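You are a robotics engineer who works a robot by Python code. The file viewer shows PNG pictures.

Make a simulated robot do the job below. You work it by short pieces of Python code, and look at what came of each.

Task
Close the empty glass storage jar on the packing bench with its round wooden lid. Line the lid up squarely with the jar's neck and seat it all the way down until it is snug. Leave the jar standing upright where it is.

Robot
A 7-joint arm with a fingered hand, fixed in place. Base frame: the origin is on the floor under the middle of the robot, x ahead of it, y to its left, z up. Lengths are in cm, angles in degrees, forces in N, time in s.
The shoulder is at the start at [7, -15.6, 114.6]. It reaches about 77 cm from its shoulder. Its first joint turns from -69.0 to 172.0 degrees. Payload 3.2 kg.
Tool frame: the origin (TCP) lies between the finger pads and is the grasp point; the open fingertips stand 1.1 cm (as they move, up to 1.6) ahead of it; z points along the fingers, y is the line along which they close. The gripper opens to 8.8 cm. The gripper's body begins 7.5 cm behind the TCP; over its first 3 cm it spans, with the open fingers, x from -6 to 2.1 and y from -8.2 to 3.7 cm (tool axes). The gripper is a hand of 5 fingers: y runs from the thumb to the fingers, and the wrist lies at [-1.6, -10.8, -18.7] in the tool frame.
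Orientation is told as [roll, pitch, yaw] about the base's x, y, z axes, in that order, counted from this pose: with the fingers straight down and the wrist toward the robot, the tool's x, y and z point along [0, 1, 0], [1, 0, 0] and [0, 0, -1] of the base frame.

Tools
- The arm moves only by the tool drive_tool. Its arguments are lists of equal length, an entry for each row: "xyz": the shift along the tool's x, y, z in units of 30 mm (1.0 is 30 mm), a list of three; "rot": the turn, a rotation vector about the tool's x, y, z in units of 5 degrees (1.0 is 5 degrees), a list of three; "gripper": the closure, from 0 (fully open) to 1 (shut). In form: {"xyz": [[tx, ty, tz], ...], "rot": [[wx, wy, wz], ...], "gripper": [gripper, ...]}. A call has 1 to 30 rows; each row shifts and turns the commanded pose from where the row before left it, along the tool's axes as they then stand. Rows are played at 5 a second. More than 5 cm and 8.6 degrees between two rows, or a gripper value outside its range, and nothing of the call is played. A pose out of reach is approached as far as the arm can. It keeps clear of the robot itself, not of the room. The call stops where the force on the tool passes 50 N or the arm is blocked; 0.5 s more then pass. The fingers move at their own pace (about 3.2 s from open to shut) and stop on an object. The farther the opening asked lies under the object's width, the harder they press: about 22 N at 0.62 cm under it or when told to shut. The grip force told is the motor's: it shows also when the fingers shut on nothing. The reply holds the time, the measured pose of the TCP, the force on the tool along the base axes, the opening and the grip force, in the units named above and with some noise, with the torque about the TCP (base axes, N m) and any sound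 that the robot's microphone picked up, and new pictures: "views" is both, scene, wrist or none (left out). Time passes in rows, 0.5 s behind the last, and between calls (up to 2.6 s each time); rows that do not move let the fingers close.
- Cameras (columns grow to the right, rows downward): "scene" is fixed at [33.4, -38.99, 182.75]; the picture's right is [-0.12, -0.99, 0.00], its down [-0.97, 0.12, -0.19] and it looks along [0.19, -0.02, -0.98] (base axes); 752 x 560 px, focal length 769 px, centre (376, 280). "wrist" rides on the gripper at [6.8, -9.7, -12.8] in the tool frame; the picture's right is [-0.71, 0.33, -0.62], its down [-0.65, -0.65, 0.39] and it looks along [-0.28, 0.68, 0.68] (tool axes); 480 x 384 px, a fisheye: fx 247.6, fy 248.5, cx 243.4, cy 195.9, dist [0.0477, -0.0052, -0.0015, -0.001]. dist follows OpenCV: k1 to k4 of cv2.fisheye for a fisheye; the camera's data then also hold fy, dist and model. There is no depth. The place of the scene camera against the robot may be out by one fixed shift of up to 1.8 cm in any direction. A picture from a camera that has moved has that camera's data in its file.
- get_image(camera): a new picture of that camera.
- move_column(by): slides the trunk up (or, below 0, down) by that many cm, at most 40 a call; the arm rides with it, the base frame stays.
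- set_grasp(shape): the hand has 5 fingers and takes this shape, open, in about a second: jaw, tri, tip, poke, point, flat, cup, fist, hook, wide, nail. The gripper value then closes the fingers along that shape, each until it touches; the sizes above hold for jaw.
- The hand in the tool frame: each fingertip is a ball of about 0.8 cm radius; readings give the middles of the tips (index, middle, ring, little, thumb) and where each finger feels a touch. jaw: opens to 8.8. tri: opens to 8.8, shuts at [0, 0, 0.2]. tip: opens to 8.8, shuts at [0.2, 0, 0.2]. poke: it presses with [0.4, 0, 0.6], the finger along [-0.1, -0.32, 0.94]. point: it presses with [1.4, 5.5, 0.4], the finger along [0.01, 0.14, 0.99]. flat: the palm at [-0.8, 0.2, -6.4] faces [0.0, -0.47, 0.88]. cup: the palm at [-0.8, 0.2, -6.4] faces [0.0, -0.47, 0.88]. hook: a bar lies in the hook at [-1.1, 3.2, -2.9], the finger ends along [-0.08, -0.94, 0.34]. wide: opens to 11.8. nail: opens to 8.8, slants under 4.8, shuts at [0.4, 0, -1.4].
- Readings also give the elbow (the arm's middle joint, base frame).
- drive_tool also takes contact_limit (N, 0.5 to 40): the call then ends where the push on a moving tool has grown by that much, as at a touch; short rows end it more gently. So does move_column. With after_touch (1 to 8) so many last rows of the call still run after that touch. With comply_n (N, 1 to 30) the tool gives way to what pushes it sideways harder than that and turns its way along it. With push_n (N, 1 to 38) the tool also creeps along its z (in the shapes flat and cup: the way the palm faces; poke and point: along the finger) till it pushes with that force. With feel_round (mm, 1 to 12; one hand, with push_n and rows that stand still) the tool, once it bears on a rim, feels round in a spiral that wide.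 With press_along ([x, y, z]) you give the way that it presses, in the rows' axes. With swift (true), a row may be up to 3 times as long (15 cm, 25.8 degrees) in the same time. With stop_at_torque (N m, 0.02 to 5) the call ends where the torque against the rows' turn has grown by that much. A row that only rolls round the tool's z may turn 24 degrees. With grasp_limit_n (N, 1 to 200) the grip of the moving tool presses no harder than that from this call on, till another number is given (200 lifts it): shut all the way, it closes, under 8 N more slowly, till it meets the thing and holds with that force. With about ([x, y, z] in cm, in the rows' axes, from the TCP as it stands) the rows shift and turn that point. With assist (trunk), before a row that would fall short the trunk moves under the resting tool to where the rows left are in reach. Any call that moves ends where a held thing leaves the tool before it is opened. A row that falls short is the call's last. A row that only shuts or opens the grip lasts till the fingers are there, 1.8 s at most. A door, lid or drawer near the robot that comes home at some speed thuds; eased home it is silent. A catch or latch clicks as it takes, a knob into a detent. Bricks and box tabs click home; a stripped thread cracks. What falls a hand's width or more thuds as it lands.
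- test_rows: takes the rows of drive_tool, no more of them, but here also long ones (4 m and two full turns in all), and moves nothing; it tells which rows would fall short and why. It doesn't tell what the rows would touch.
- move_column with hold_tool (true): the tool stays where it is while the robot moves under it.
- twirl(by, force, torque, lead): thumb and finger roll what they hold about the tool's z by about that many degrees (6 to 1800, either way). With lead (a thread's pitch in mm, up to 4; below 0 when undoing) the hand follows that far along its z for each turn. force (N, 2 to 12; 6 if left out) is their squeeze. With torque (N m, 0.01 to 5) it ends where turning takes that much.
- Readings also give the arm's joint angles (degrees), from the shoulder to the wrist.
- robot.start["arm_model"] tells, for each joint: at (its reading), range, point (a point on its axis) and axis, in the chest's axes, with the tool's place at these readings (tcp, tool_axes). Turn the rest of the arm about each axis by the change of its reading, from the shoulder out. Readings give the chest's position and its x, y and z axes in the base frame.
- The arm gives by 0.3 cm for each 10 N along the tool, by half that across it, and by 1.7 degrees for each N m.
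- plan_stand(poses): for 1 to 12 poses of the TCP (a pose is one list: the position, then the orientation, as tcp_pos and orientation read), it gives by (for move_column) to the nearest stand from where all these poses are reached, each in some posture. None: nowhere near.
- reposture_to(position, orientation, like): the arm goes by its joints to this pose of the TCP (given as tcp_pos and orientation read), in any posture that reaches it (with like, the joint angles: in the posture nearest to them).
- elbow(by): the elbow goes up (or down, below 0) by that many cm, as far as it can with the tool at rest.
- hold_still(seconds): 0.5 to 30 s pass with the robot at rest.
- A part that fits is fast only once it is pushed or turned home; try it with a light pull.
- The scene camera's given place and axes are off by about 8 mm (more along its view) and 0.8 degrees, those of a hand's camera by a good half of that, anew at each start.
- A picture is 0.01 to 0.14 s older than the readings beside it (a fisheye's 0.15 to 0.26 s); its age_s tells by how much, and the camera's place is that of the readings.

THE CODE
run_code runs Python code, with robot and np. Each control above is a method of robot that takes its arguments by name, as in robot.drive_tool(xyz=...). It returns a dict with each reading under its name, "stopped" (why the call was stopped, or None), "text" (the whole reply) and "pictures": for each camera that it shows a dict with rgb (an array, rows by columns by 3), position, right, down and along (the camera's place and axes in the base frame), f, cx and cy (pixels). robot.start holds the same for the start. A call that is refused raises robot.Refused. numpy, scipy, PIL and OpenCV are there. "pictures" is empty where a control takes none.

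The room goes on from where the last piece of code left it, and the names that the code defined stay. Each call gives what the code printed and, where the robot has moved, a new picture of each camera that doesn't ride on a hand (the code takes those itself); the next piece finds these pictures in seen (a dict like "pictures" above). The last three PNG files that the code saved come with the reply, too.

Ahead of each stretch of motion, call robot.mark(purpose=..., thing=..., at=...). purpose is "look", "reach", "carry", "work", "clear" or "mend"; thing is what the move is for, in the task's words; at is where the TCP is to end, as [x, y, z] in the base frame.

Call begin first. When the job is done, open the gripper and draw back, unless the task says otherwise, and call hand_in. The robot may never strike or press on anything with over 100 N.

Request:
begin()

```text
The code runs in /workdir/runs/start0.
t: 0.0
tcp_pos: [43.82, -10.16, 121.42]
orientation: [0.1, 0.0, 0.0]
wrist_force: [-0.4, -0.6, 0.9]
torque: [-0.02, -0.02, 0.03]
gripper_width: 8.82
grasp_force: 0.1
shape: jaw
fingertips: [[0.85, 5.07, -0.09], [-0.98, 5.17, 0.3], [-2.77, 5.14, -0.16], [-4.6, 4.7, -1.97], [0.01, -5.25, 0.25]]
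joint angles: [141.9, 55.0, 81.7, 109.3, 99.3, 91.0, -126.3]
elbow: [17.41, -34.35, 127.42]
trunk travel left (down, up): [-77.1, 6.9]
chest position: [0.02, -0.22, 114.59]
chest axes: [[1.0, 0.0004, -0.0004], [-0.0004, 1.0, 0.0013], [0.0004, -0.0013, 1.0]]
at 0 s; pictures: scene
```

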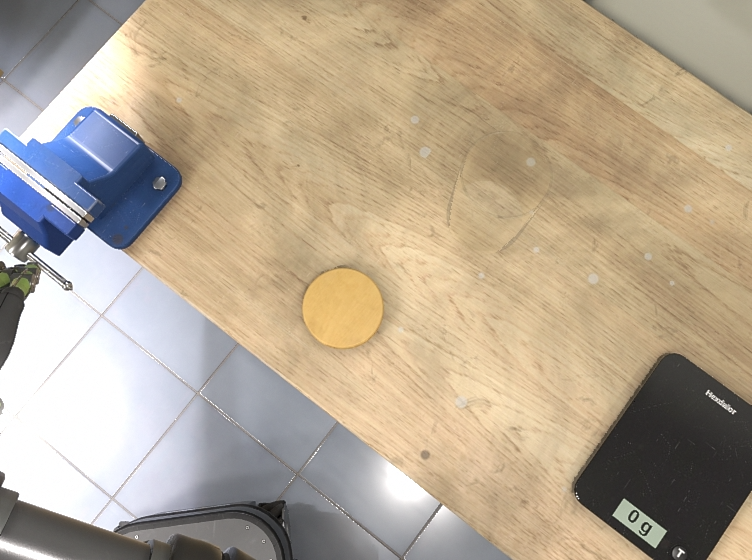

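```python
import cv2, os
from PIL import Image
print(robot.start.keys())
print(robot.start['arm_model'])
s=robot.get_image(camera='scene'); w=robot.get_image(camera='wrist')
print(s['text']); print(w['text'])
S=s['pictures']['scene']; W=w['pictures']['wrist']
for P in (S,W): print({k:v for k,v in P.items() if k!='rgb'})
Image.fromarray(S['rgb']).resize((1504,1120),Image.LANCZOS).save('scene.png')
Image.fromarray(W['rgb']).resize((960,768),Image.LANCZOS).save('wrist.png')
Image.fromarray(S['rgb'][90:290,410:610]).resize((1000,1000),Image.LANCZOS).save('jar.png')
```

```text
dict_keys(['stopped', 'text', 't', 'tcp_pos', 'orientation', 'wrist_force', 'torque', 'gripper_width', 'grasp_force', 'shape', 'fingertips', 'joint angles', 'elbow', 'trunk travel left (down, up)', 'chest position', 'chest axes', 'pictures', 'arm_model'])
{'at': [141.9, 55.01, 81.7, 109.29, 99.31, 90.95, -126.27], 'range': [[-66.0, 170.0], [-23.0, 147.0], [-147.0, 147.0], [2.0, 144.0], [-164.0, 164.0], [-115.0, 115.0], [-172.0, 172.0]], 'point': [[6.95, -8.86, 0.04], [6.95, -15.43, 0.05], [9.59, -21.53, 3.42], [17.46, -34.17, 12.83], [23.45, -28.01, 18.11], [32.95, -11.42, 25.68], [36.27, -11.42, 21.29]], 'axis': [[0.0, -1.0, 0.0013], [0.7872, -0.0008, -0.6166], [0.3536, -0.8187, 0.4525], [-0.7061, 0.0836, 0.7032], [0.4623, 0.8067, 0.3682], [-0.6436, 0.5909, -0.4865], [0.6023, -0.0014, -0.7983]], 'slides': [False, False, False, False, False, False, False], 'tcp': [43.74, -9.83, 7.01], 'tool_axes': [[0.0001, 1.0, -0.0016], [1.0, -0.0001, 0.0005], [0.0005, -0.0016, -1.0]]}
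taken
taken
{'position': array([ 33.4 , -38.99, 182.75]), 'right': array([-0.124 , -0.9923,  0.    ]), 'down': array([-0.9745,  0.1218, -0.1885]), 'along': array([ 0.1871, -0.0234, -0.9821]), 'f': 769.3, 'cx': 376.0, 'cy': 280.0, 'age_s': 0.056}
{'position': array([ 34.28,  -3.41, 134.1 ]), 'right': array([ 0.3307, -0.7082,  0.6237]), 'down': array([-0.654 , -0.6485, -0.3895]), 'along': array([ 0.6803, -0.279 , -0.6776]), 'f': 247.6, 'cx': 243.4, 'cy': 195.9, 'fy': 248.5, 'dist': array([ 0.0477, -0.0052, -0.0015, -0.001 ]), 'model': 'fisheye', 'age_s': 0.203}
at 0 s; pictures: scene.png, wrist.png, jar.png
```

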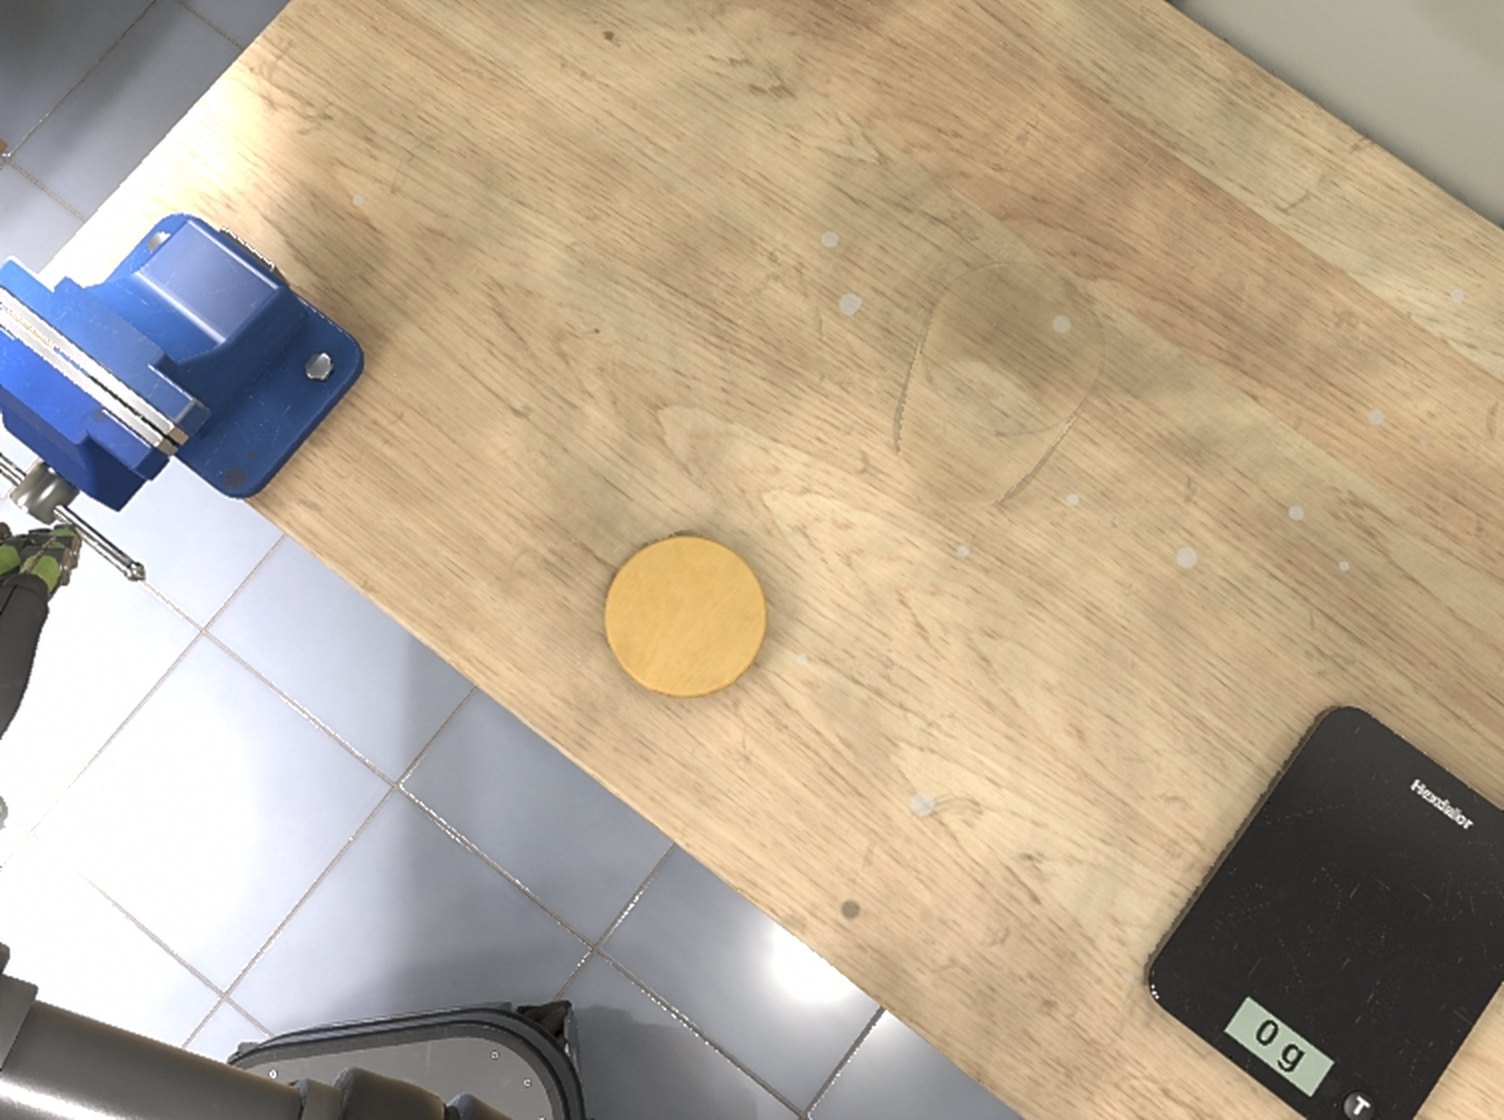

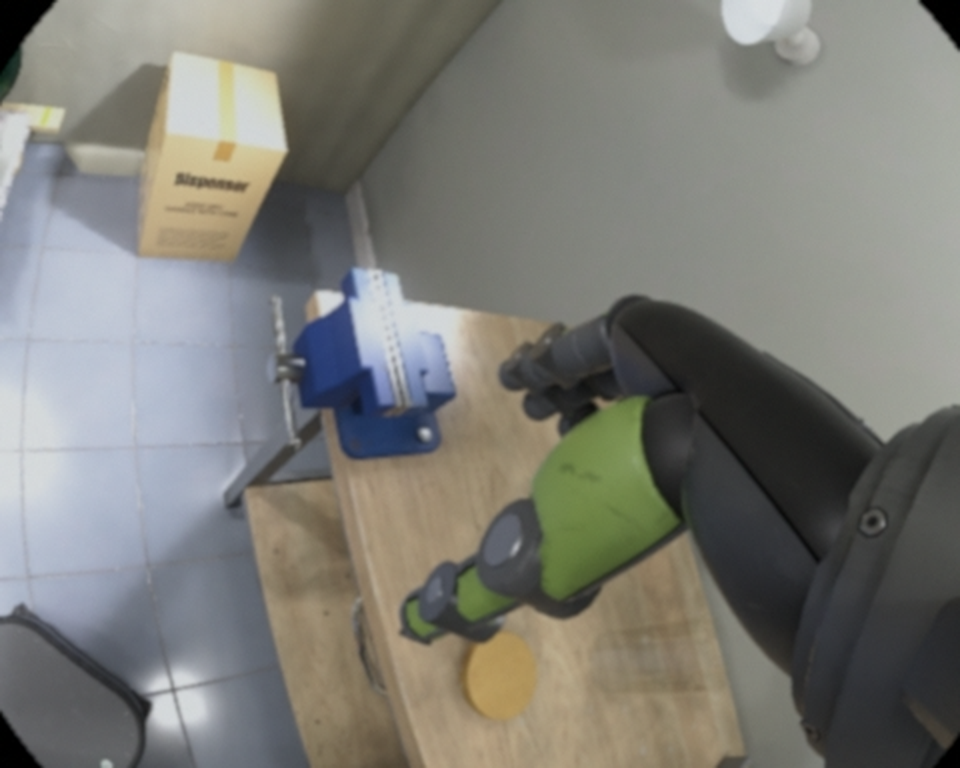

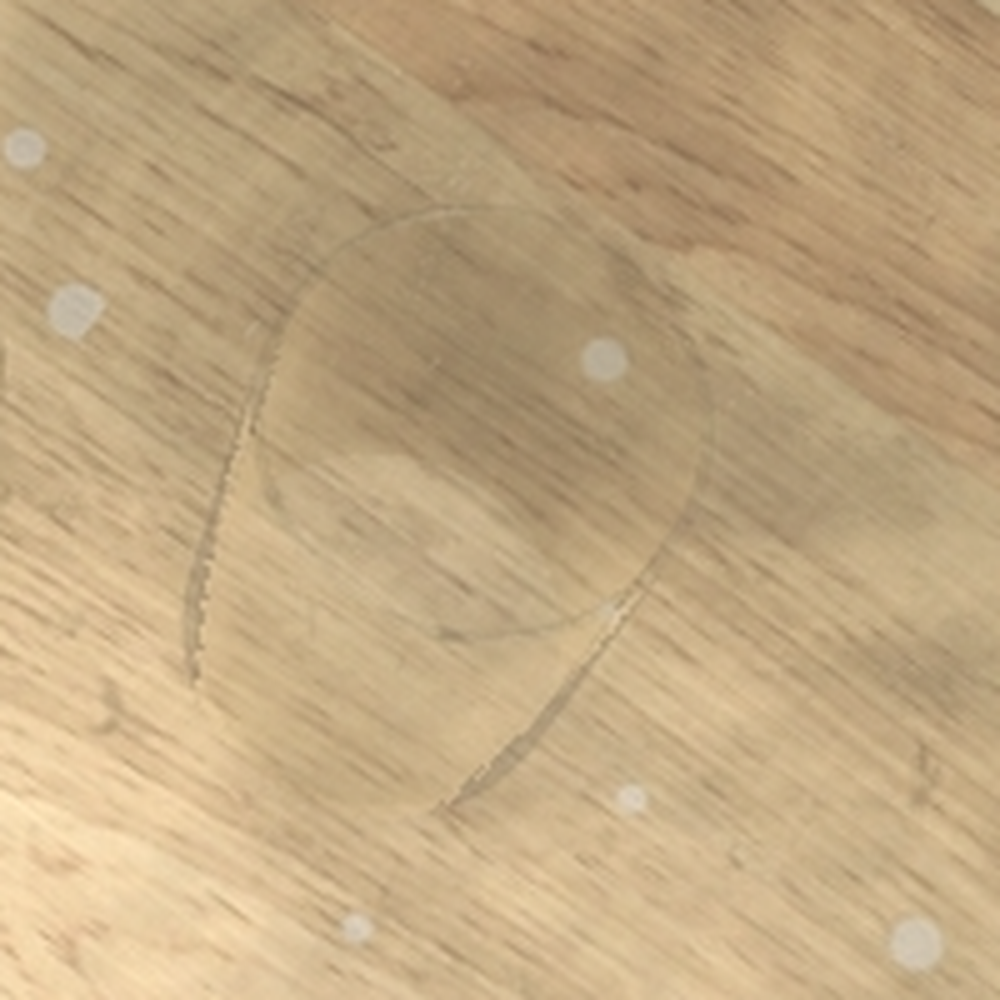

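```python
def grab(cam,n=8):
    ims=[];Ps=[]
    for i in range(n):
        P=robot.get_image(camera=cam)['pictures'][cam]; ims.append(P['rgb'].astype(np.float32));Ps.append(P)
    P=dict(P); P['avg']=np.mean(ims,0); P['sd']=float(np.std(ims,0).mean())
    for k in ('position','right','down','along'): P[k]=np.mean([p[k] for p in Ps],0)
    return P
def ray(P,u,v):
    if P.get('model')=='fisheye':
        x=(u-P['cx'])/P['f']; y=(v-P['cy'])/P['fy']; td=np.hypot(x,y); t=td; k=P['dist']
        for i in range(30): t=td/(1+k[0]*t**2+k[1]*t**4+k[2]*t**6+k[3]*t**8)
        d=np.array([np.sin(t)*x/td,np.sin(t)*y/td,np.cos(t)])
    else: d=np.array([(u-P['cx'])/P['f'],(v-P['cy'])/P['f'],1.])
    r=d[0]*P['right']+d[1]*P['down']+d[2]*P['along']; return r/np.linalg.norm(r)
def proj(P,X):
    X=np.atleast_2d(X)-P['position']; x=X@P['right'];y=X@P['down'];z=X@P['along']
    if P.get('model')=='fisheye':
        r=np.hypot(x,y)+1e-9; t=np.arctan2(r,z);k=P['dist'];td=t*(1+k[0]*t**2+k[1]*t**4+k[2]*t**6+k[3]*t**8)
        return np.c_[P['cx']+P['f']*td*x/r,P['cy']+P['fy']*td*y/r]
    return np.c_[P['cx']+P['f']*x/z,P['cy']+P['f']*y/z]
def onz(P,u,v,z):
    r=ray(P,u,v); return P['position']+r*(z-P['position'][2])/r[2]
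def tri(obs):
    A=np.zeros((3,3));b=np.zeros(3)
    for P,u,v in obs:
        r=ray(P,u,v);M=np.eye(3)-np.outer(r,r);A+=M;b+=M@P['position']
    X=np.linalg.solve(A,b)
    return X,[np.linalg.norm(np.cross(X-P['position'],ray(P,u,v))) for P,u,v in obs]
def crop(P,x0,y0,x1,y1,sc,name,gain=1.0,curves=()):
    a=P['avg'][y0:y1,x0:x1]; m=a.mean((0,1)); a=np.clip((a-m)*gain+(m if gain==1 else 128),0,255).astype(np.uint8)
    a=cv2.resize(a,None,fx=sc,fy=sc,interpolation=cv2.INTER_CUBIC)
    for c,col in curves:
        for p in c: cv2.circle(a,(int(round((p[0]-x0+.5)*sc)),int(round((p[1]-y0+.5)*sc))),1,col,-1)
    Image.fromarray(a).save(name)
S0=grab('scene',12);W0=grab('wrist',12)
print(S0['sd'],W0['sd'],W0['position'])
print('lid',tri([(S0,343,308),(W0,250,337.5)]))
print('bolt',tri([(S0,159,183),(W0,212.3,217)]))
crop(W0,220,280,380,384,7,'w.png',2.0)
crop(S0,290,255,400,365,9,'lid.png')
crop(S0,420,100,590,280,6,'jar.png',3)
```

```text
0.791515588760376 5.238992691040039 [ 34.28  -3.41 134.1 ]
lid (array([ 47.67061822, -36.85207269,  91.36743345]), [np.float64(0.23293541981292376), np.float64(0.23293541981291416)])
bolt (array([ 65.77262149, -16.35204286,  91.91877522]), [np.float64(0.3559675375059047), np.float64(0.3559675375059166)])
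at 0 s; pictures: w.png, lid.png, jar.png
```

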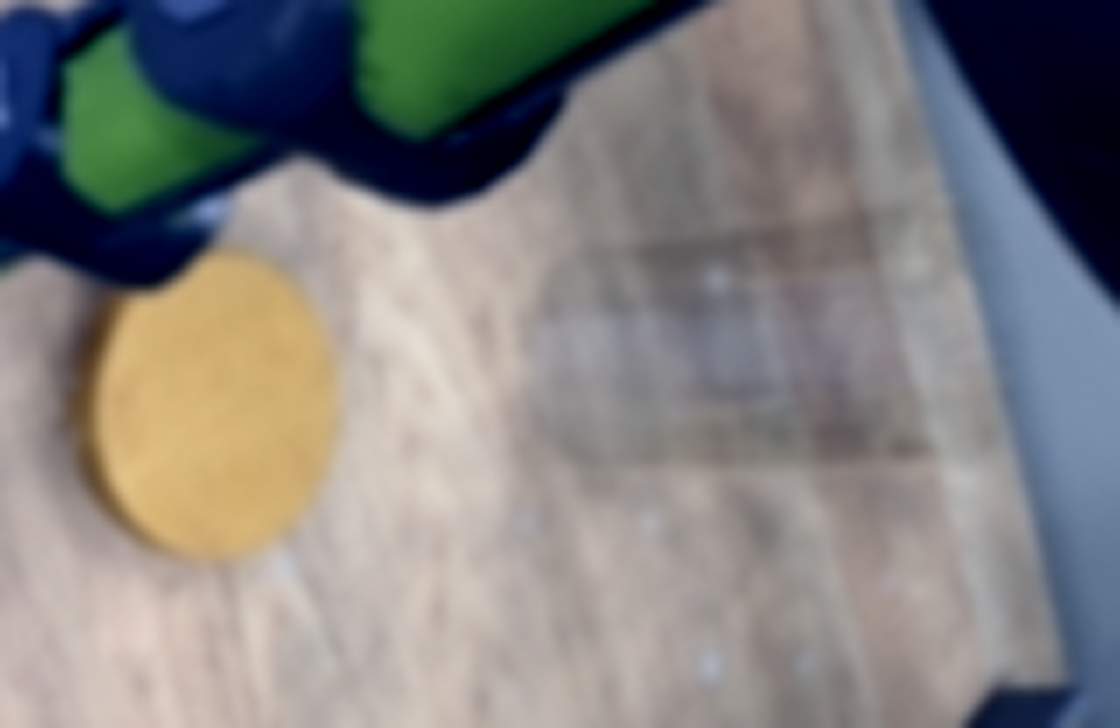

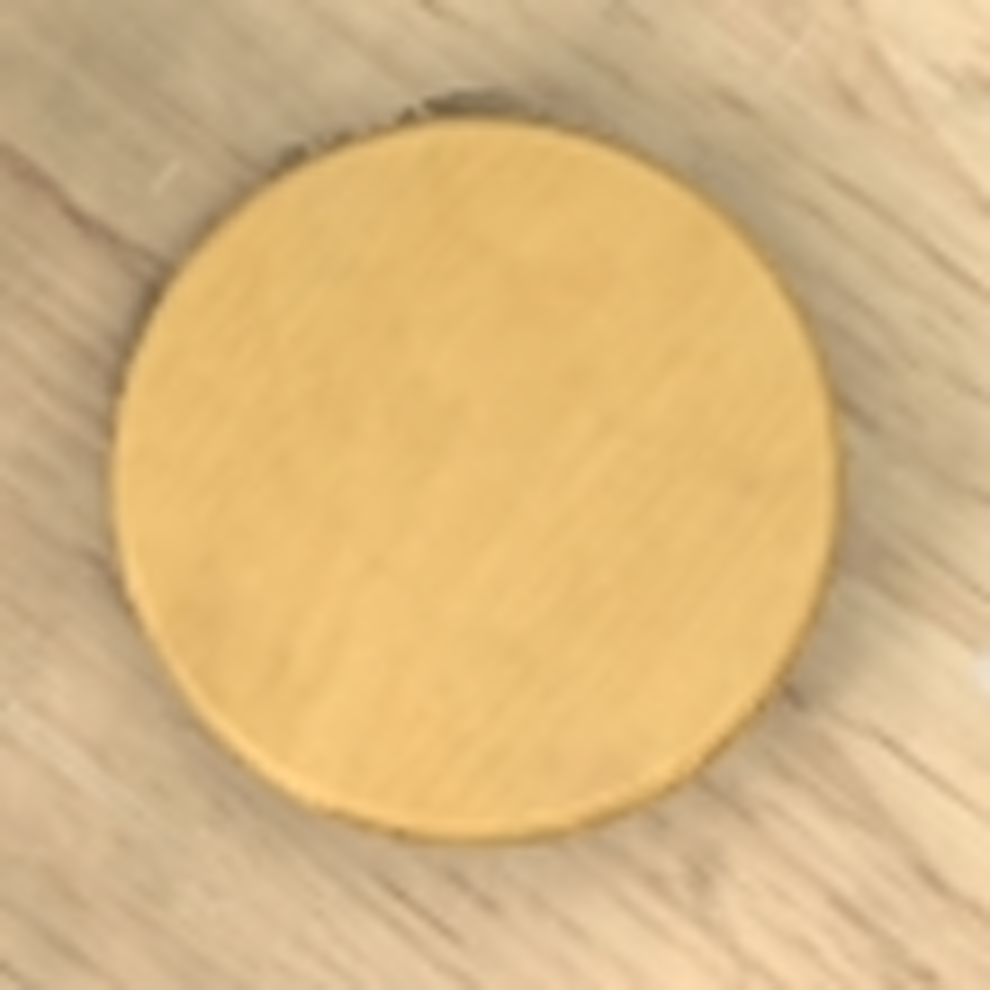

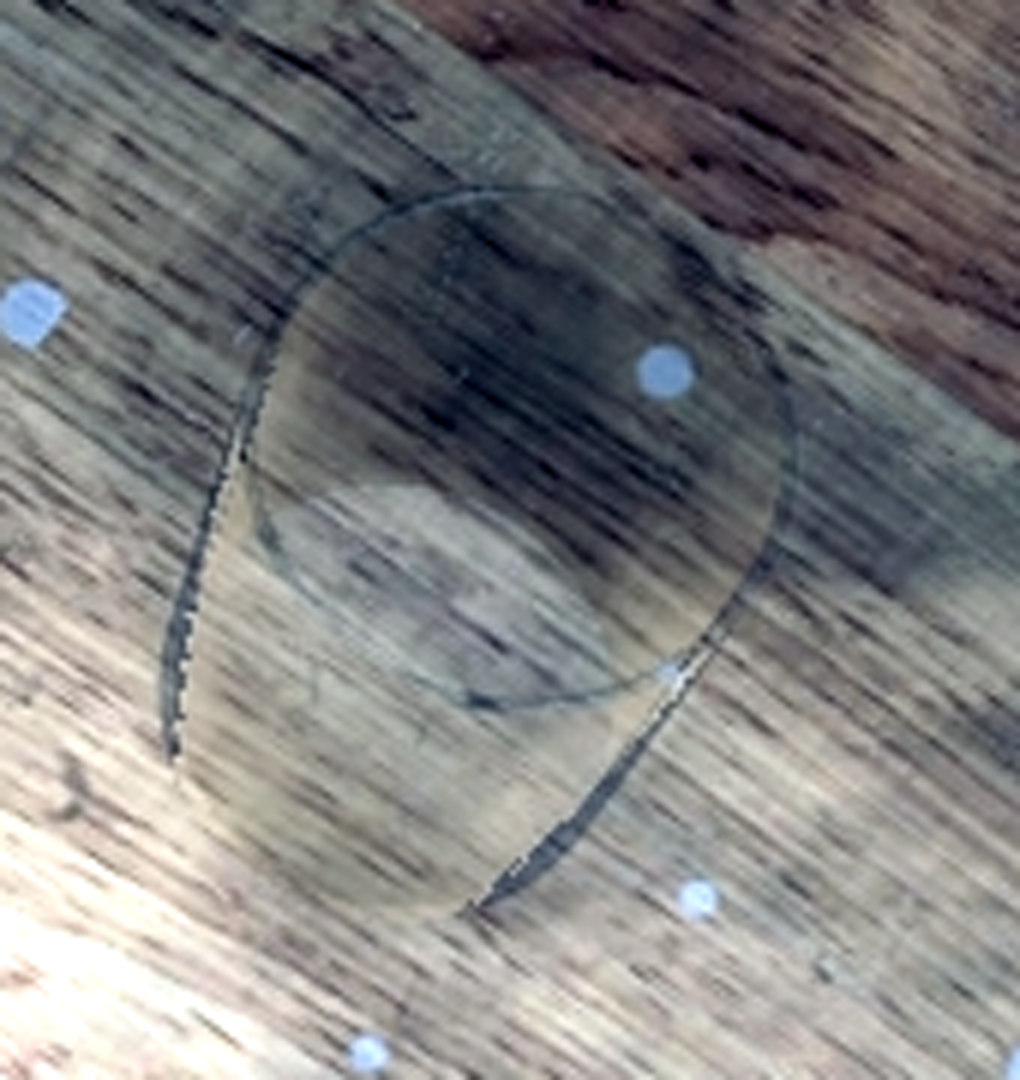

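```python
from scipy.optimize import least_squares
from scipy.spatial.transform import Rotation as Rot
def wc(x,y): return (220+x/7-.5,280+y/7-.5)
for sp,wp in [((481.5,275),wc(527,520)),((536,249.5),wc(650,518)),((593,278.5),wc(712,663)),((648,256),wc(808,660)),((530.3,161.5),wc(718,278)),((400.5,329),wc(283,565))]:
    print(np.round(tri([(S0,*sp),(W0,*wp)])[0],2),np.round(tri([(S0,*sp),(W0,*wp)])[1],2))
rim=np.array([(480,190),(560,189),(400,211),(340,250),(295,305),(265,375),(250,480),(268,548),(320,615),(480,706),(550,706),(610,692),(680,660),(770,560),(795,470),(785,390),(750,320)])/6-.5+[420,100]
def fitc(p):
    r=least_squares(lambda c:np.hypot(p[:,0]-c[0],p[:,1]-c[1])-c[2],[p[:,0].mean(),p[:,1].mean(),4]); return r.x,np.round(r.fun,2)
for z in (102,104,106):
    print(z,fitc(np.array([onz(S0,u,v,z) for u,v in rim])))
def ortho(P,z,x0=35,x1=85,y0=-75,y1=-15,res=0.1,key='avg'):
    xs=np.arange(x1,x0,-res);ys=np.arange(y1,y0,-res);X,Y=np.meshgrid(xs,ys,indexing='ij')
    uv=proj(P,np.c_[X.ravel(),Y.ravel(),np.full(X.size,z)]).reshape(*X.shape,2).astype(np.float32)
    return cv2.remap(P[key],uv[...,0],uv[...,1],cv2.INTER_CUBIC)
a=ortho(S0,89.3);b=ortho(W0,89.3)
Image.fromarray(np.clip(np.hstack([(a-150)*1.5+120,(b-130)*2+130]),0,255).astype(np.uint8)).save('o.png')
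o=ortho(S0,104,50,66,-64,-48,0.016); m=o.mean((0,1))
Image.fromarray(np.clip((o-m)*3+128,0,255).astype(np.uint8)).save('o2.png')
```

```text
[ 50.01 -54.3   89.21] [0.21 0.21]
[ 52.41 -61.54  89.19] [0.19 0.19]
[ 47.91 -67.93  89.19] [0.17 0.17]
[ 49.83 -75.25  89.16] [0.21 0.21]
[ 63.76 -62.74  89.17] [0.3 0.3]
[ 44.6  -43.46  89.21] [0.19 0.19]
102 (array([ 58.80427042, -56.59200455,   4.96515201]), array([ 0.01,  0.07,  0.02, -0.01, -0.08, -0.12,  0.06,  0.11, -0.01,
        0.06, -0.01, -0.07, -0.05,  0.  ,  0.05,  0.02, -0.05]))
104 (array([ 58.17506248, -56.15604159,   4.84217611]), array([ 0.01,  0.06,  0.02, -0.01, -0.07, -0.11,  0.06,  0.1 , -0.01,
        0.06, -0.01, -0.06, -0.05,  0.  ,  0.05,  0.02, -0.05]))
106 (array([ 57.54585455, -55.72007863,   4.71920021]), array([ 0.01,  0.06,  0.02, -0.01, -0.07, -0.11,  0.05,  0.1 , -0.01,
        0.05, -0.01, -0.06, -0.05,  0.  ,  0.04,  0.02, -0.05]))
at 0 s; pictures: o.png, o2.png
```

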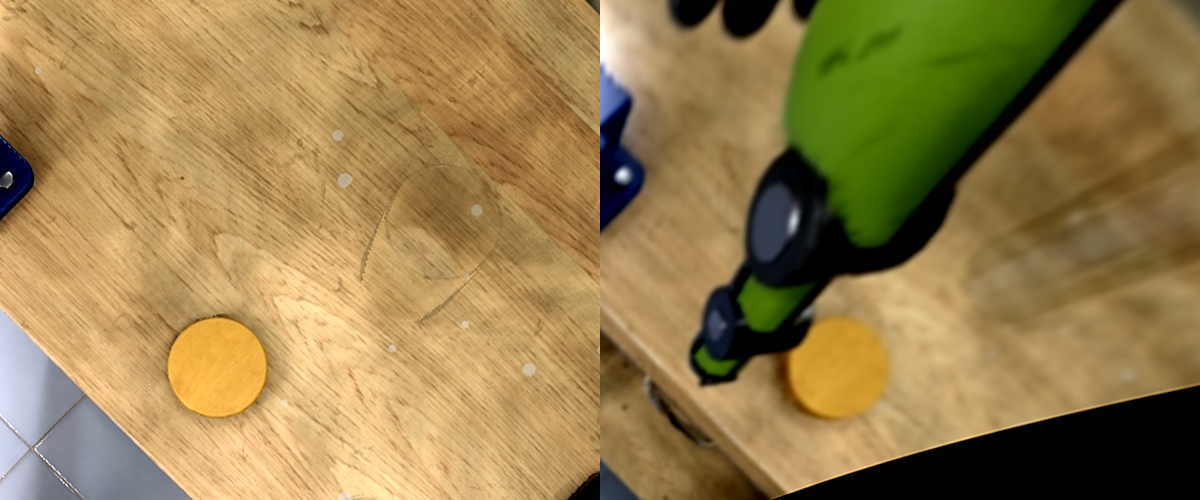

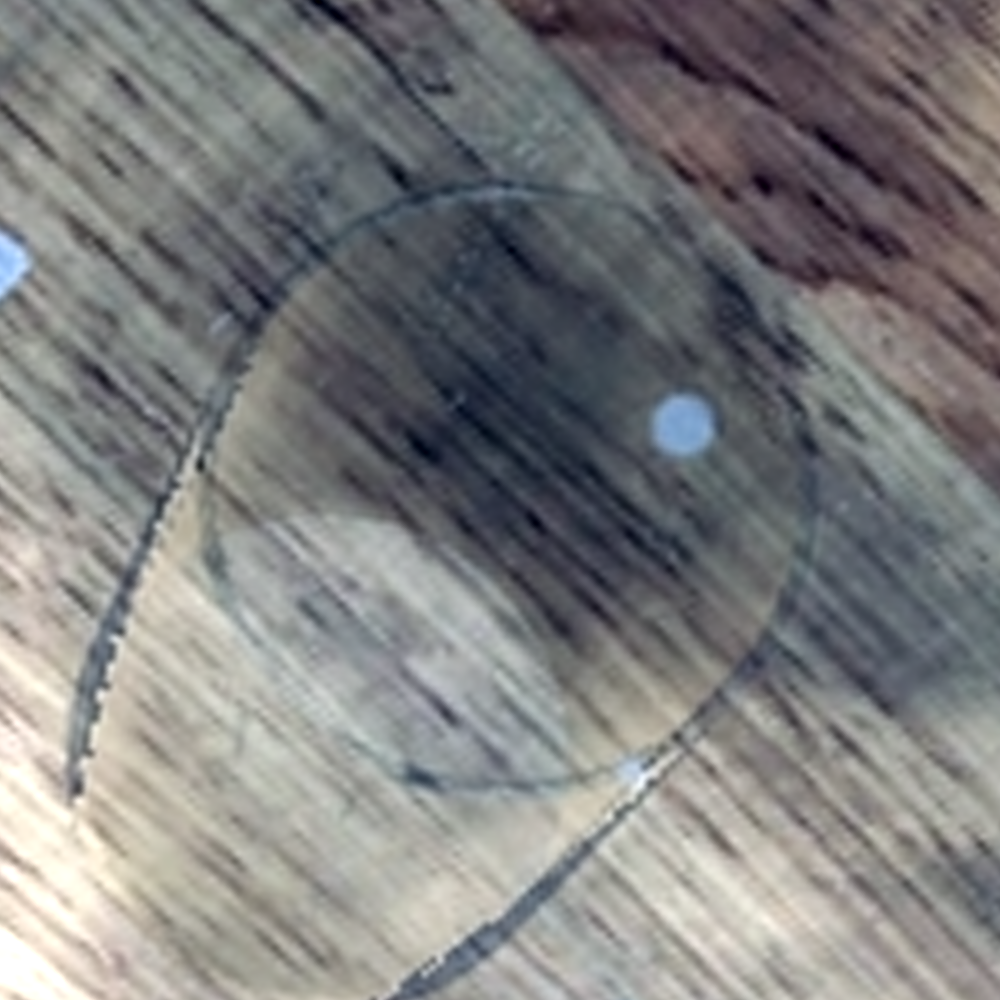

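```python
def circ(c,r,z,n=90):
    t=np.linspace(0,2*np.pi,n,endpoint=False); return np.c_[c[0]+r*np.cos(t),c[1]+r*np.sin(t),np.full(n,z)]
# jar side lines in wrist -> bearing
for pts in ([(620,247),(750,228),(870,213)],[(600,462),(750,462),(900,457)]):
    print([np.degrees(np.arctan2(*ray(W0,*wc(*p))[[1,0]])).round(2) for p in pts])
for z in (102,103,104,105,106,107):
    c=fitc(np.array([onz(S0,u,v,z) for u,v in rim]))[0]; d=c[:2]-W0['position'][:2]
    print(z,c.round(2),np.degrees(np.arctan2(d[1],d[0])).round(2),np.degrees(np.arcsin(c[2]/np.linalg.norm(d))).round(2))
z=105;c=fitc(np.array([onz(S0,u,v,z) for u,v in rim]))[0]
crop(W0,220,280,380,384,7,'w.png',2.0,[(proj(W0,circ(c,c[2],z,40)),(255,0,0)),(proj(W0,circ(c,c[2],89.2,40)),(0,255,0))])
crop(S0,420,100,590,280,6,'jar.png',3,[(proj(S0,circ(c,c[2],z,40)),(255,0,0)),(proj(S0,circ(c,c[2],89.2,40)),(0,255,0))])
R0=np.array([[0,1,0],[1,0,0],[0,0,-1.]]).T
def Rof(o): return Rot.from_euler('xyz',o,degrees=True).as_matrix()@R0
def oof(R): return Rot.from_matrix(R@R0.T).as_euler('xyz',degrees=True)
def rows(p,R,poses):
    xyz=[];rot=[]
    for q,Q in poses:
        xyz.append((R.T@(np.array(q)-p)/3).tolist()); rot.append((Rot.from_matrix(R.T@Q).as_rotvec(degrees=True)/5).tolist()); p=np.array(q,float);R=Q
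    return xyz,rot
p0=np.array(robot.start['tcp_pos']);Rs=Rof(robot.start['orientation'])
for yaw in (30,15,0,-15,-30,-45,-60,-80):
    Q=Rof([0,0,yaw])
    x,r=rows(p0,Rs,[([47.7,-36.9,101],Q),([47.7,-36.9,90.7],Q),([47.7,-36.9,110],Q),([57.9,-56,110],Q),([57.9,-56,105],Q)])
    t=robot.test_rows(xyz=x,rot=r,gripper=[0]*5); print(yaw,t['text'])
print(t.keys())
```

```text
[np.float64(-62.23), np.float64(-62.1), np.float64(-62.17)]
[np.float64(-70.68), np.float64(-70.78), np.float64(-70.85)]
102 [ 58.8  -56.59   4.97] -65.24 4.86
103 [ 58.49 -56.37   4.9 ] -65.44 4.83
104 [ 58.18 -56.16   4.84] -65.63 4.8
105 [ 57.86 -55.94   4.78] -65.82 4.76
106 [ 57.55 -55.72   4.72] -66.02 4.73
107 [ 57.23 -55.5    4.66] -66.22 4.69
30 would fall short: row 1, 2, 3, 4, 5 (row 1: joint 7 at its end (1 is at the shoulder); short by 13.6 cm and 13.0 degrees; no clear posture reaches the last pose from here; with assist the robot looks for a place from which the rows are in reach)
fingertips at the last pose, as now bent (base frame): [[61.7, -52.6, 105.3], [62.9, -54.2, 104.9], [63.7, -55.8, 105.3], [64.2, -57.5, 107.2], [53.3, -58.5, 105.0]]
15 would fall short: row 1, 2, 3, 4, 5 (row 1: joint 7 at its end (1 is at the shoulder); short by 8.0 cm and 4.0 degrees; no clear posture reaches the last pose from here; with assist the robot looks for a place from which the rows are in reach)
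fingertips at the last pose, as now bent (base frame): [[62.5, -53.7, 105.3], [63.2, -55.5, 104.9], [63.5, -57.3, 105.3], [63.6, -59.1, 107.2], [52.8, -57.3, 105.0]]
0 would fall short: row 4, 5 (row 4: joint 7 at its end (1 is at the shoulder); short by 20.6 cm and 0.0 degrees; no clear posture reaches the last pose from here; it does with the tool turned by [-21.0, -21.0, 0.0] degrees about the base axes; with assist the robot looks for a place from which the rows are in reach)
fingertips at the last pose, as now bent (base frame): [[62.9, -55.0, 105.3], [63.1, -56.9, 104.9], [63.0, -58.7, 105.3], [62.6, -60.5, 107.2], [52.6, -55.9, 105.0]]
-15 would fall short: row 4, 5 (row 4: joint 7 at its end (1 is at the shoulder); short by 9.9 cm and 1.0 degrees; no clear posture reaches the last pose from here; it does with the tool turned by [-8.0, -29.0, 0.0] degrees about the base axes; with assist the robot looks for a place from which the rows are in reach)
fingertips at the last pose, as now bent (base frame): [[62.9, -56.3, 105.3], [62.6, -58.2, 104.9], [62.1, -59.9, 105.3], [61.2, -61.5, 107.2], [52.8, -54.5, 105.0]]
-30 would fall short: row 4, 5 (row 4: joint 7 at its end (1 is at the shoulder); short by 2.6 cm and 0.0 degrees; another posture of the arm reaches the last pose; with assist the robot looks for a place from which the rows are in reach)
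fingertips at the last pose, as now bent (base frame): [[62.6, -57.6, 105.3], [61.9, -59.4, 104.9], [60.9, -60.9, 105.3], [59.6, -62.2, 107.2], [53.3, -53.2, 105.0]]
-45 would fall short: row 4 (row 4: the arm is stretched; short by 0.6 cm and 0.0 degrees; another posture of the arm reaches the last pose; with assist the robot looks for a place from which the rows are in reach)
fingertips at the last pose, as now bent (base frame): [[62.0, -58.8, 105.3], [60.8, -60.3, 104.9], [59.5, -61.5, 105.3], [57.9, -62.5, 107.2], [54.1, -52.1, 105.0]]
-60 would fall short: row 4 (row 4: the arm is stretched; short by 0.9 cm and 0.0 degrees; another posture of the arm reaches the last pose; with assist the robot looks for a place from which the rows are in reach)
fingertips at the last pose, as now bent (base frame): [[61.1, -59.8, 105.3], [59.6, -60.9, 104.9], [58.0, -61.7, 105.3], [56.2, -62.3, 107.2], [55.2, -51.3, 105.0]]
-80 would fall short: row 4, 5 (row 4: the arm is stretched; short by 2.9 cm and 0.0 degrees; no clear posture reaches the last pose from here; it does with the tool turned by [5.0, -30.0, 0.0] degrees about the base axes; with assist the robot looks for a place from which the rows are in reach)
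fingertips at the last pose, as now bent (base frame): [[59.6, -60.7, 105.3], [57.8, -61.2, 104.9], [56.0, -61.4, 105.3], [54.2, -61.3, 107.2], [57.0, -50.7, 105.0]]
dict_keys(['stopped', 'text', 'would fall short', 'fingertips at the last pose, as now bent (base frame)', 'pictures'])
at 0 s; pictures: scene, w.png, jar.png
```

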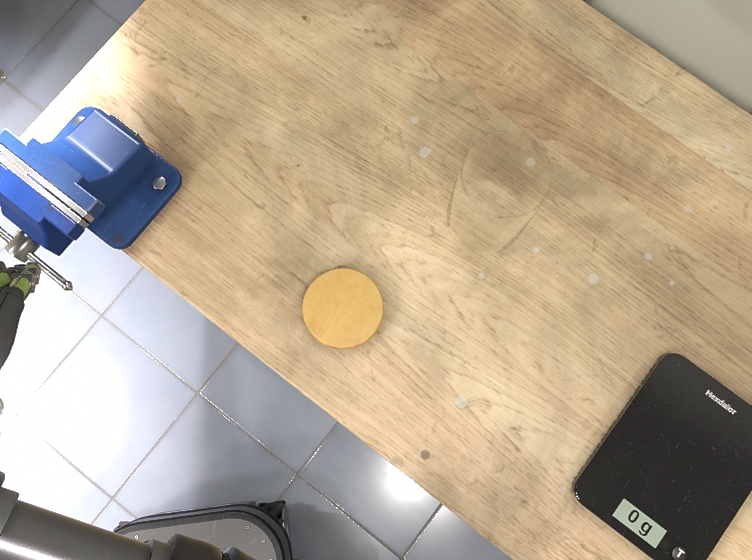

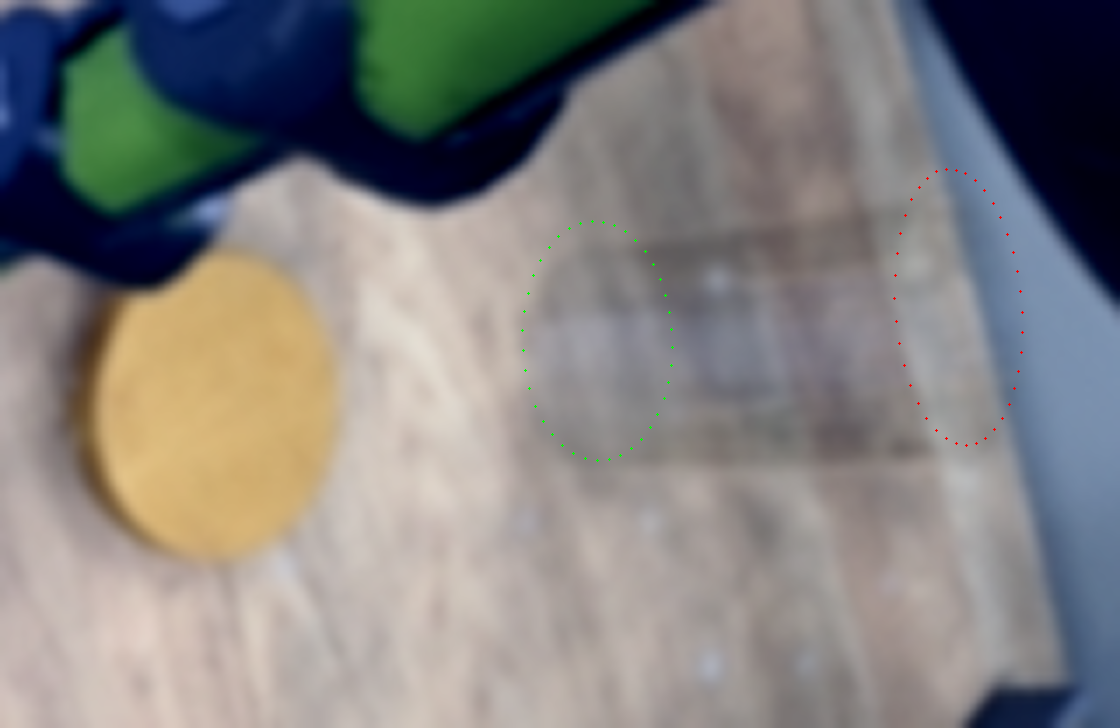

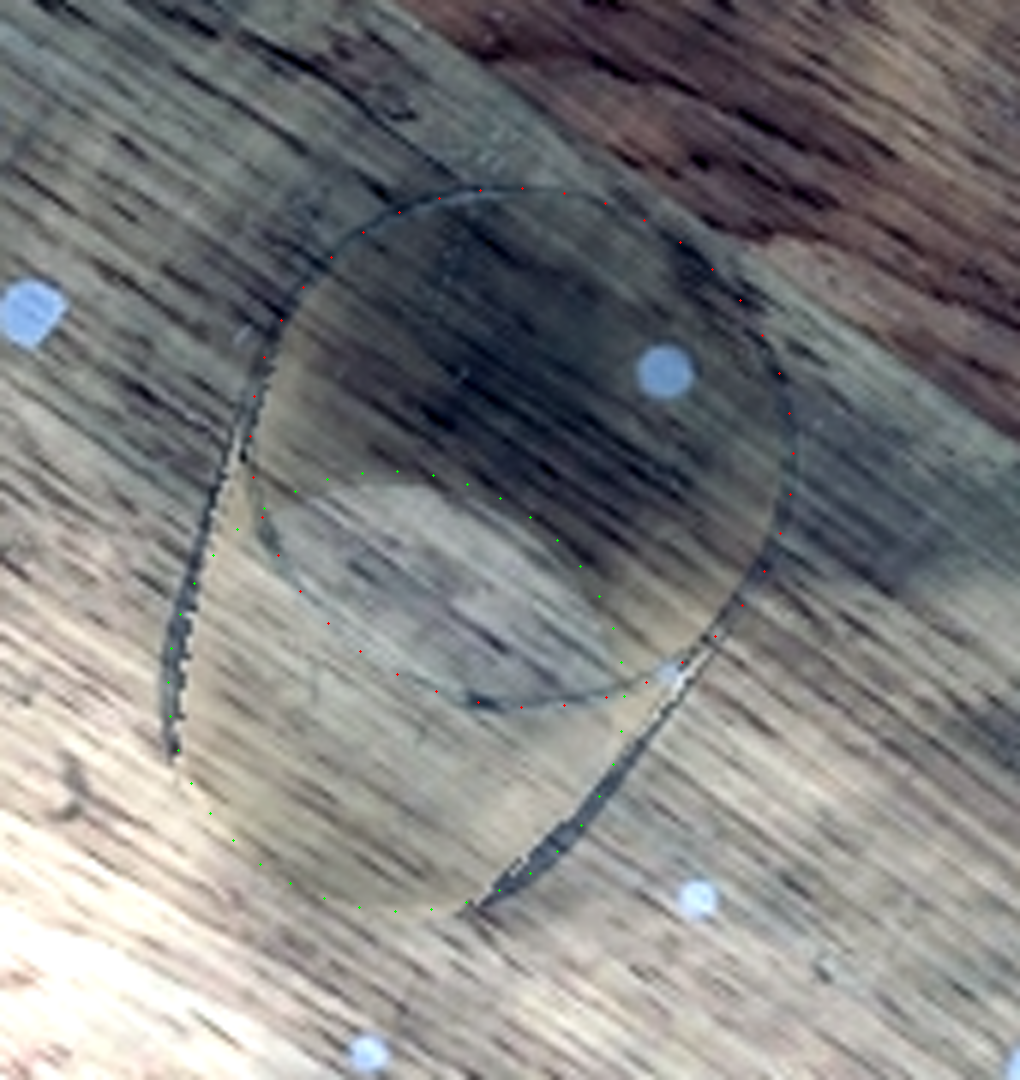

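```python
for zz in (108,110,113,116):
    print(zz,robot.plan_stand(poses=[[47.7,-36.9,90.6,0,0,-47],[57.9,-56,zz,0,0,-47],[57.9,-56,105,0,0,-47]])['text'])
Tc=Rs.T@(W0['position']-p0); Ac=Rs.T@np.array([W0['right'],W0['down'],W0['along']]).T
print(Tc,Ac.T)
def camat(p,R):
    P=dict(W0);A=R@Ac;P.update(position=np.array(p)+R@Tc,right=A[:,0],down=A[:,1],along=A[:,2]);return P
cur=[]
for (p,yaw),col in zip([([46,-26,112],-12),([47,-32,106],-20),([47.7,-36.9,98],-47)],[(255,0,0),(0,255,255),(255,255,0)]):
    P=camat(p,Rof([0,0,yaw]))
    for X in (circ([57.9,-56],4.8,105),circ([57.9,-56],4.8,89.2),circ([47.7,-36.9],4.85,91.4)): cur.append((proj(P,X),col))
crop(W0,0,0,480,384,2,'w.png',1.0,cur)
```

```text
108 by: None
110 by: None
113 by: None
116 by: None
[  6.77212048  -9.54       -12.66819972] [[-0.70711036  0.3307     -0.62493509]
 [-0.64917882 -0.654       0.38836756]
 [-0.28018221  0.6803      0.67711202]]
at 0 s; pictures: scene, w.png
```

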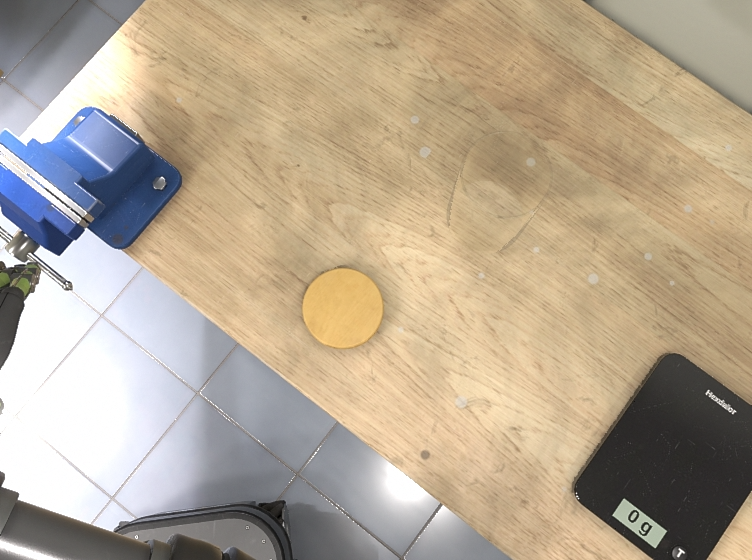

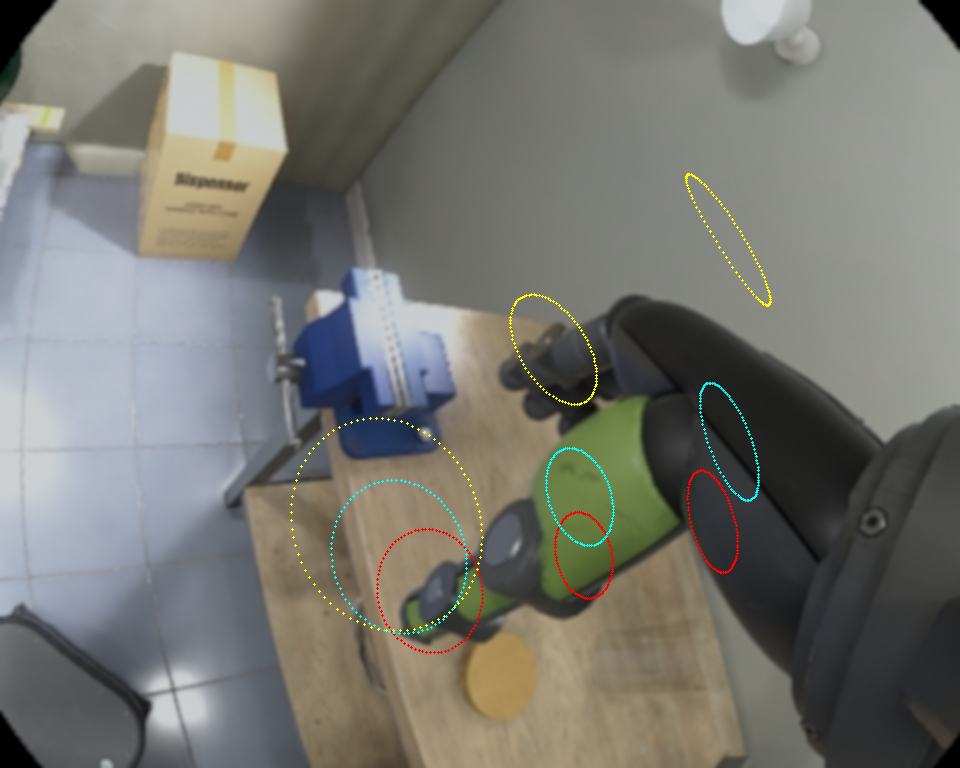

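```python
for pose in ([47.7,-36.9,90.6,0,0,-47],[57.9,-56,110,0,0,-47],[57.9,-56,108,0,0,-47],[57.9,-56,105,0,0,-47],[57.9,-56,105,0,0,-38],[57.9,-56,109,0,0,-38],[57.9,-56,109,0,-5,-45],[56,-54.5,108,0,0,-47]):
    print(pose,robot.plan_stand(poses=[pose])['text'])
AM=robot.start['arm_model']
def fk(q):
    R=np.eye(3);t=np.zeros(3);pts=[]
    for i in range(7):
        a=np.array(AM['axis'][i]);a/=np.linalg.norm(a);p=np.array(AM['point'][i]);pts.append(R@p+t)
        Ri=Rot.from_rotvec(a*np.radians(q[i]-AM['at'][i])).as_matrix()
        t=R@(p-Ri@p)+t;R=R@Ri
    return R@np.array(AM['tcp'])+t,R@np.array(AM['tool_axes']).T,pts
lo,hi=np.array(AM['range']).T
def ik(p,R,ch,q0):
    def f(q):
        a,B,_=fk(q);return np.r_[a+ch-p,Rot.from_matrix(B@R.T).as_rotvec(degrees=True)*.5,(q-q0)*.002]
    r=least_squares(f,np.clip(q0,lo+1,hi-1),bounds=(lo,hi));return r.x,np.linalg.norm(r.fun[:6])
for dz in (0,6.5):
  for yaw in (-38,-47,-55):
    q=np.array(AM['at'])
    for p in ([47.7,-36.9,90.6],[57.9,-56,110],[57.9,-56,108],[57.9,-56,105.5]):
        q,e=ik(np.array(p),Rof([0,0,yaw]),np.array([0.02,-.22,114.5+dz]),q);print(dz,yaw,p,q.round(0),round(e,2))
for yaw in (-38,-42,-47,-52):
  for zz in (108,109):
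    Q=Rof([0,0,yaw])
    x,r=rows(p0,Rs,[([47.7,-36.9,101],Q),([47.7,-36.9,90.7],Q),([47.7,-36.9,zz],Q),([57.9,-56,zz],Q),([57.9,-56,105],Q)])
    t=robot.test_rows(xyz=x,rot=r,gripper=[0]*5); print(yaw,zz,t['text'].split('\n')[0])
```

```text
[47.7, -36.9, 90.6, 0, 0, -47] by: 0.0
[57.9, -56, 110, 0, 0, -47] by: None
[57.9, -56, 108, 0, 0, -47] by: None
[57.9, -56, 105, 0, 0, -47] by: None
[57.9, -56, 105, 0, 0, -38] by: None
[57.9, -56, 109, 0, 0, -38] by: None
[57.9, -56, 109, 0, -5, -45] by: None
[56, -54.5, 108, 0, 0, -47] by: None
0 -38 [47.7, -36.9, 90.6] [ 115.   90.   55.  113.   51.   66. -109.] 0.0
0 -38 [57.9, -56, 110] [ 113.   49.   73.   20.   89.   67. -172.] 0.66
0 -38 [57.9, -56, 108] [ 110.   50.   74.   20.   90.   65. -172.] 0.29
0 -38 [57.9, -56, 105.5] [ 108.   52.   74.   24.   91.   62. -170.] 0.0
0 -47 [47.7, -36.9, 90.6] [115.  87.  55. 112.  50.  71. -98.] 0.0
0 -47 [57.9, -56, 110] [ 110.   44.   80.   12.   80.   68. -165.] 0.41
0 -47 [57.9, -56, 108] [ 107.   44.   80.   12.   81.   67. -165.] 0.03
0 -47 [57.9, -56, 105.5] [ 106.   52.   79.   26.   79.   65. -157.] 0.0
0 -55 [47.7, -36.9, 90.6] [115.  83.  54. 111.  51.  76. -89.] 0.0
0 -55 [57.9, -56, 110] [ 110.   42.   77.   12.   78.   70. -155.] 0.52
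0 -55 [57.9, -56, 108] [ 107.   42.   77.   12.   79.   68. -155.] 0.14
0 -55 [57.9, -56, 105.5] [ 106.   49.   76.   24.   77.   67. -148.] 0.0
6.5 -38 [47.7, -36.9, 90.6] [108.  86.  50. 109.  44.  56. -99.] 0.0
6.5 -38 [57.9, -56, 110] [ 105.   55.   78.   29.   86.   61. -167.] 0.01
6.5 -38 [57.9, -56, 108] [ 102.   57.   78.   32.   87.   59. -166.] 0.0
6.5 -38 [57.9, -56, 105.5] [ 100.   59.   77.   34.   87.   56. -164.] 0.0
6.5 -47 [47.7, -36.9, 90.6] [107.  82.  50. 108.  45.  62. -89.] 0.0
6.5 -47 [57.9, -56, 110] [ 106.   55.   75.   31.   81.   63. -154.] 0.01
6.5 -47 [57.9, -56, 108] [ 104.   56.   74.   34.   81.   60. -152.] 0.0
6.5 -47 [57.9, -56, 105.5] [ 101.   57.   74.   36.   82.   58. -150.] 0.0
6.5 -55 [47.7, -36.9, 90.6] [107.  78.  50. 107.  46.  67. -81.] 0.0
6.5 -55 [57.9, -56, 110] [ 106.   52.   73.   29.   78.   65. -145.] 0.01
6.5 -55 [57.9, -56, 108] [ 104.   54.   73.   32.   78.   63. -143.] 0.0
6.5 -55 [57.9, -56, 105.5] [ 101.   55.   72.   35.   78.   60. -140.] 0.0
-38 108 every row is in reach
-38 109 would fall short: row 4 (row 4: joint 7 at its end (1 is at the shoulder); short by 0.5 cm and 0.0 degrees; another posture of the arm reaches the last pose; with assist the robot looks for a place from which the rows are in reach)
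-42 108 every row is in reach
-42 109 every row is in reach
-47 108 every row is in reach
-47 109 every row is in reach
-52 108 every row is in reach
-52 109 every row is in reach
at 0 s; pictures: scene
```

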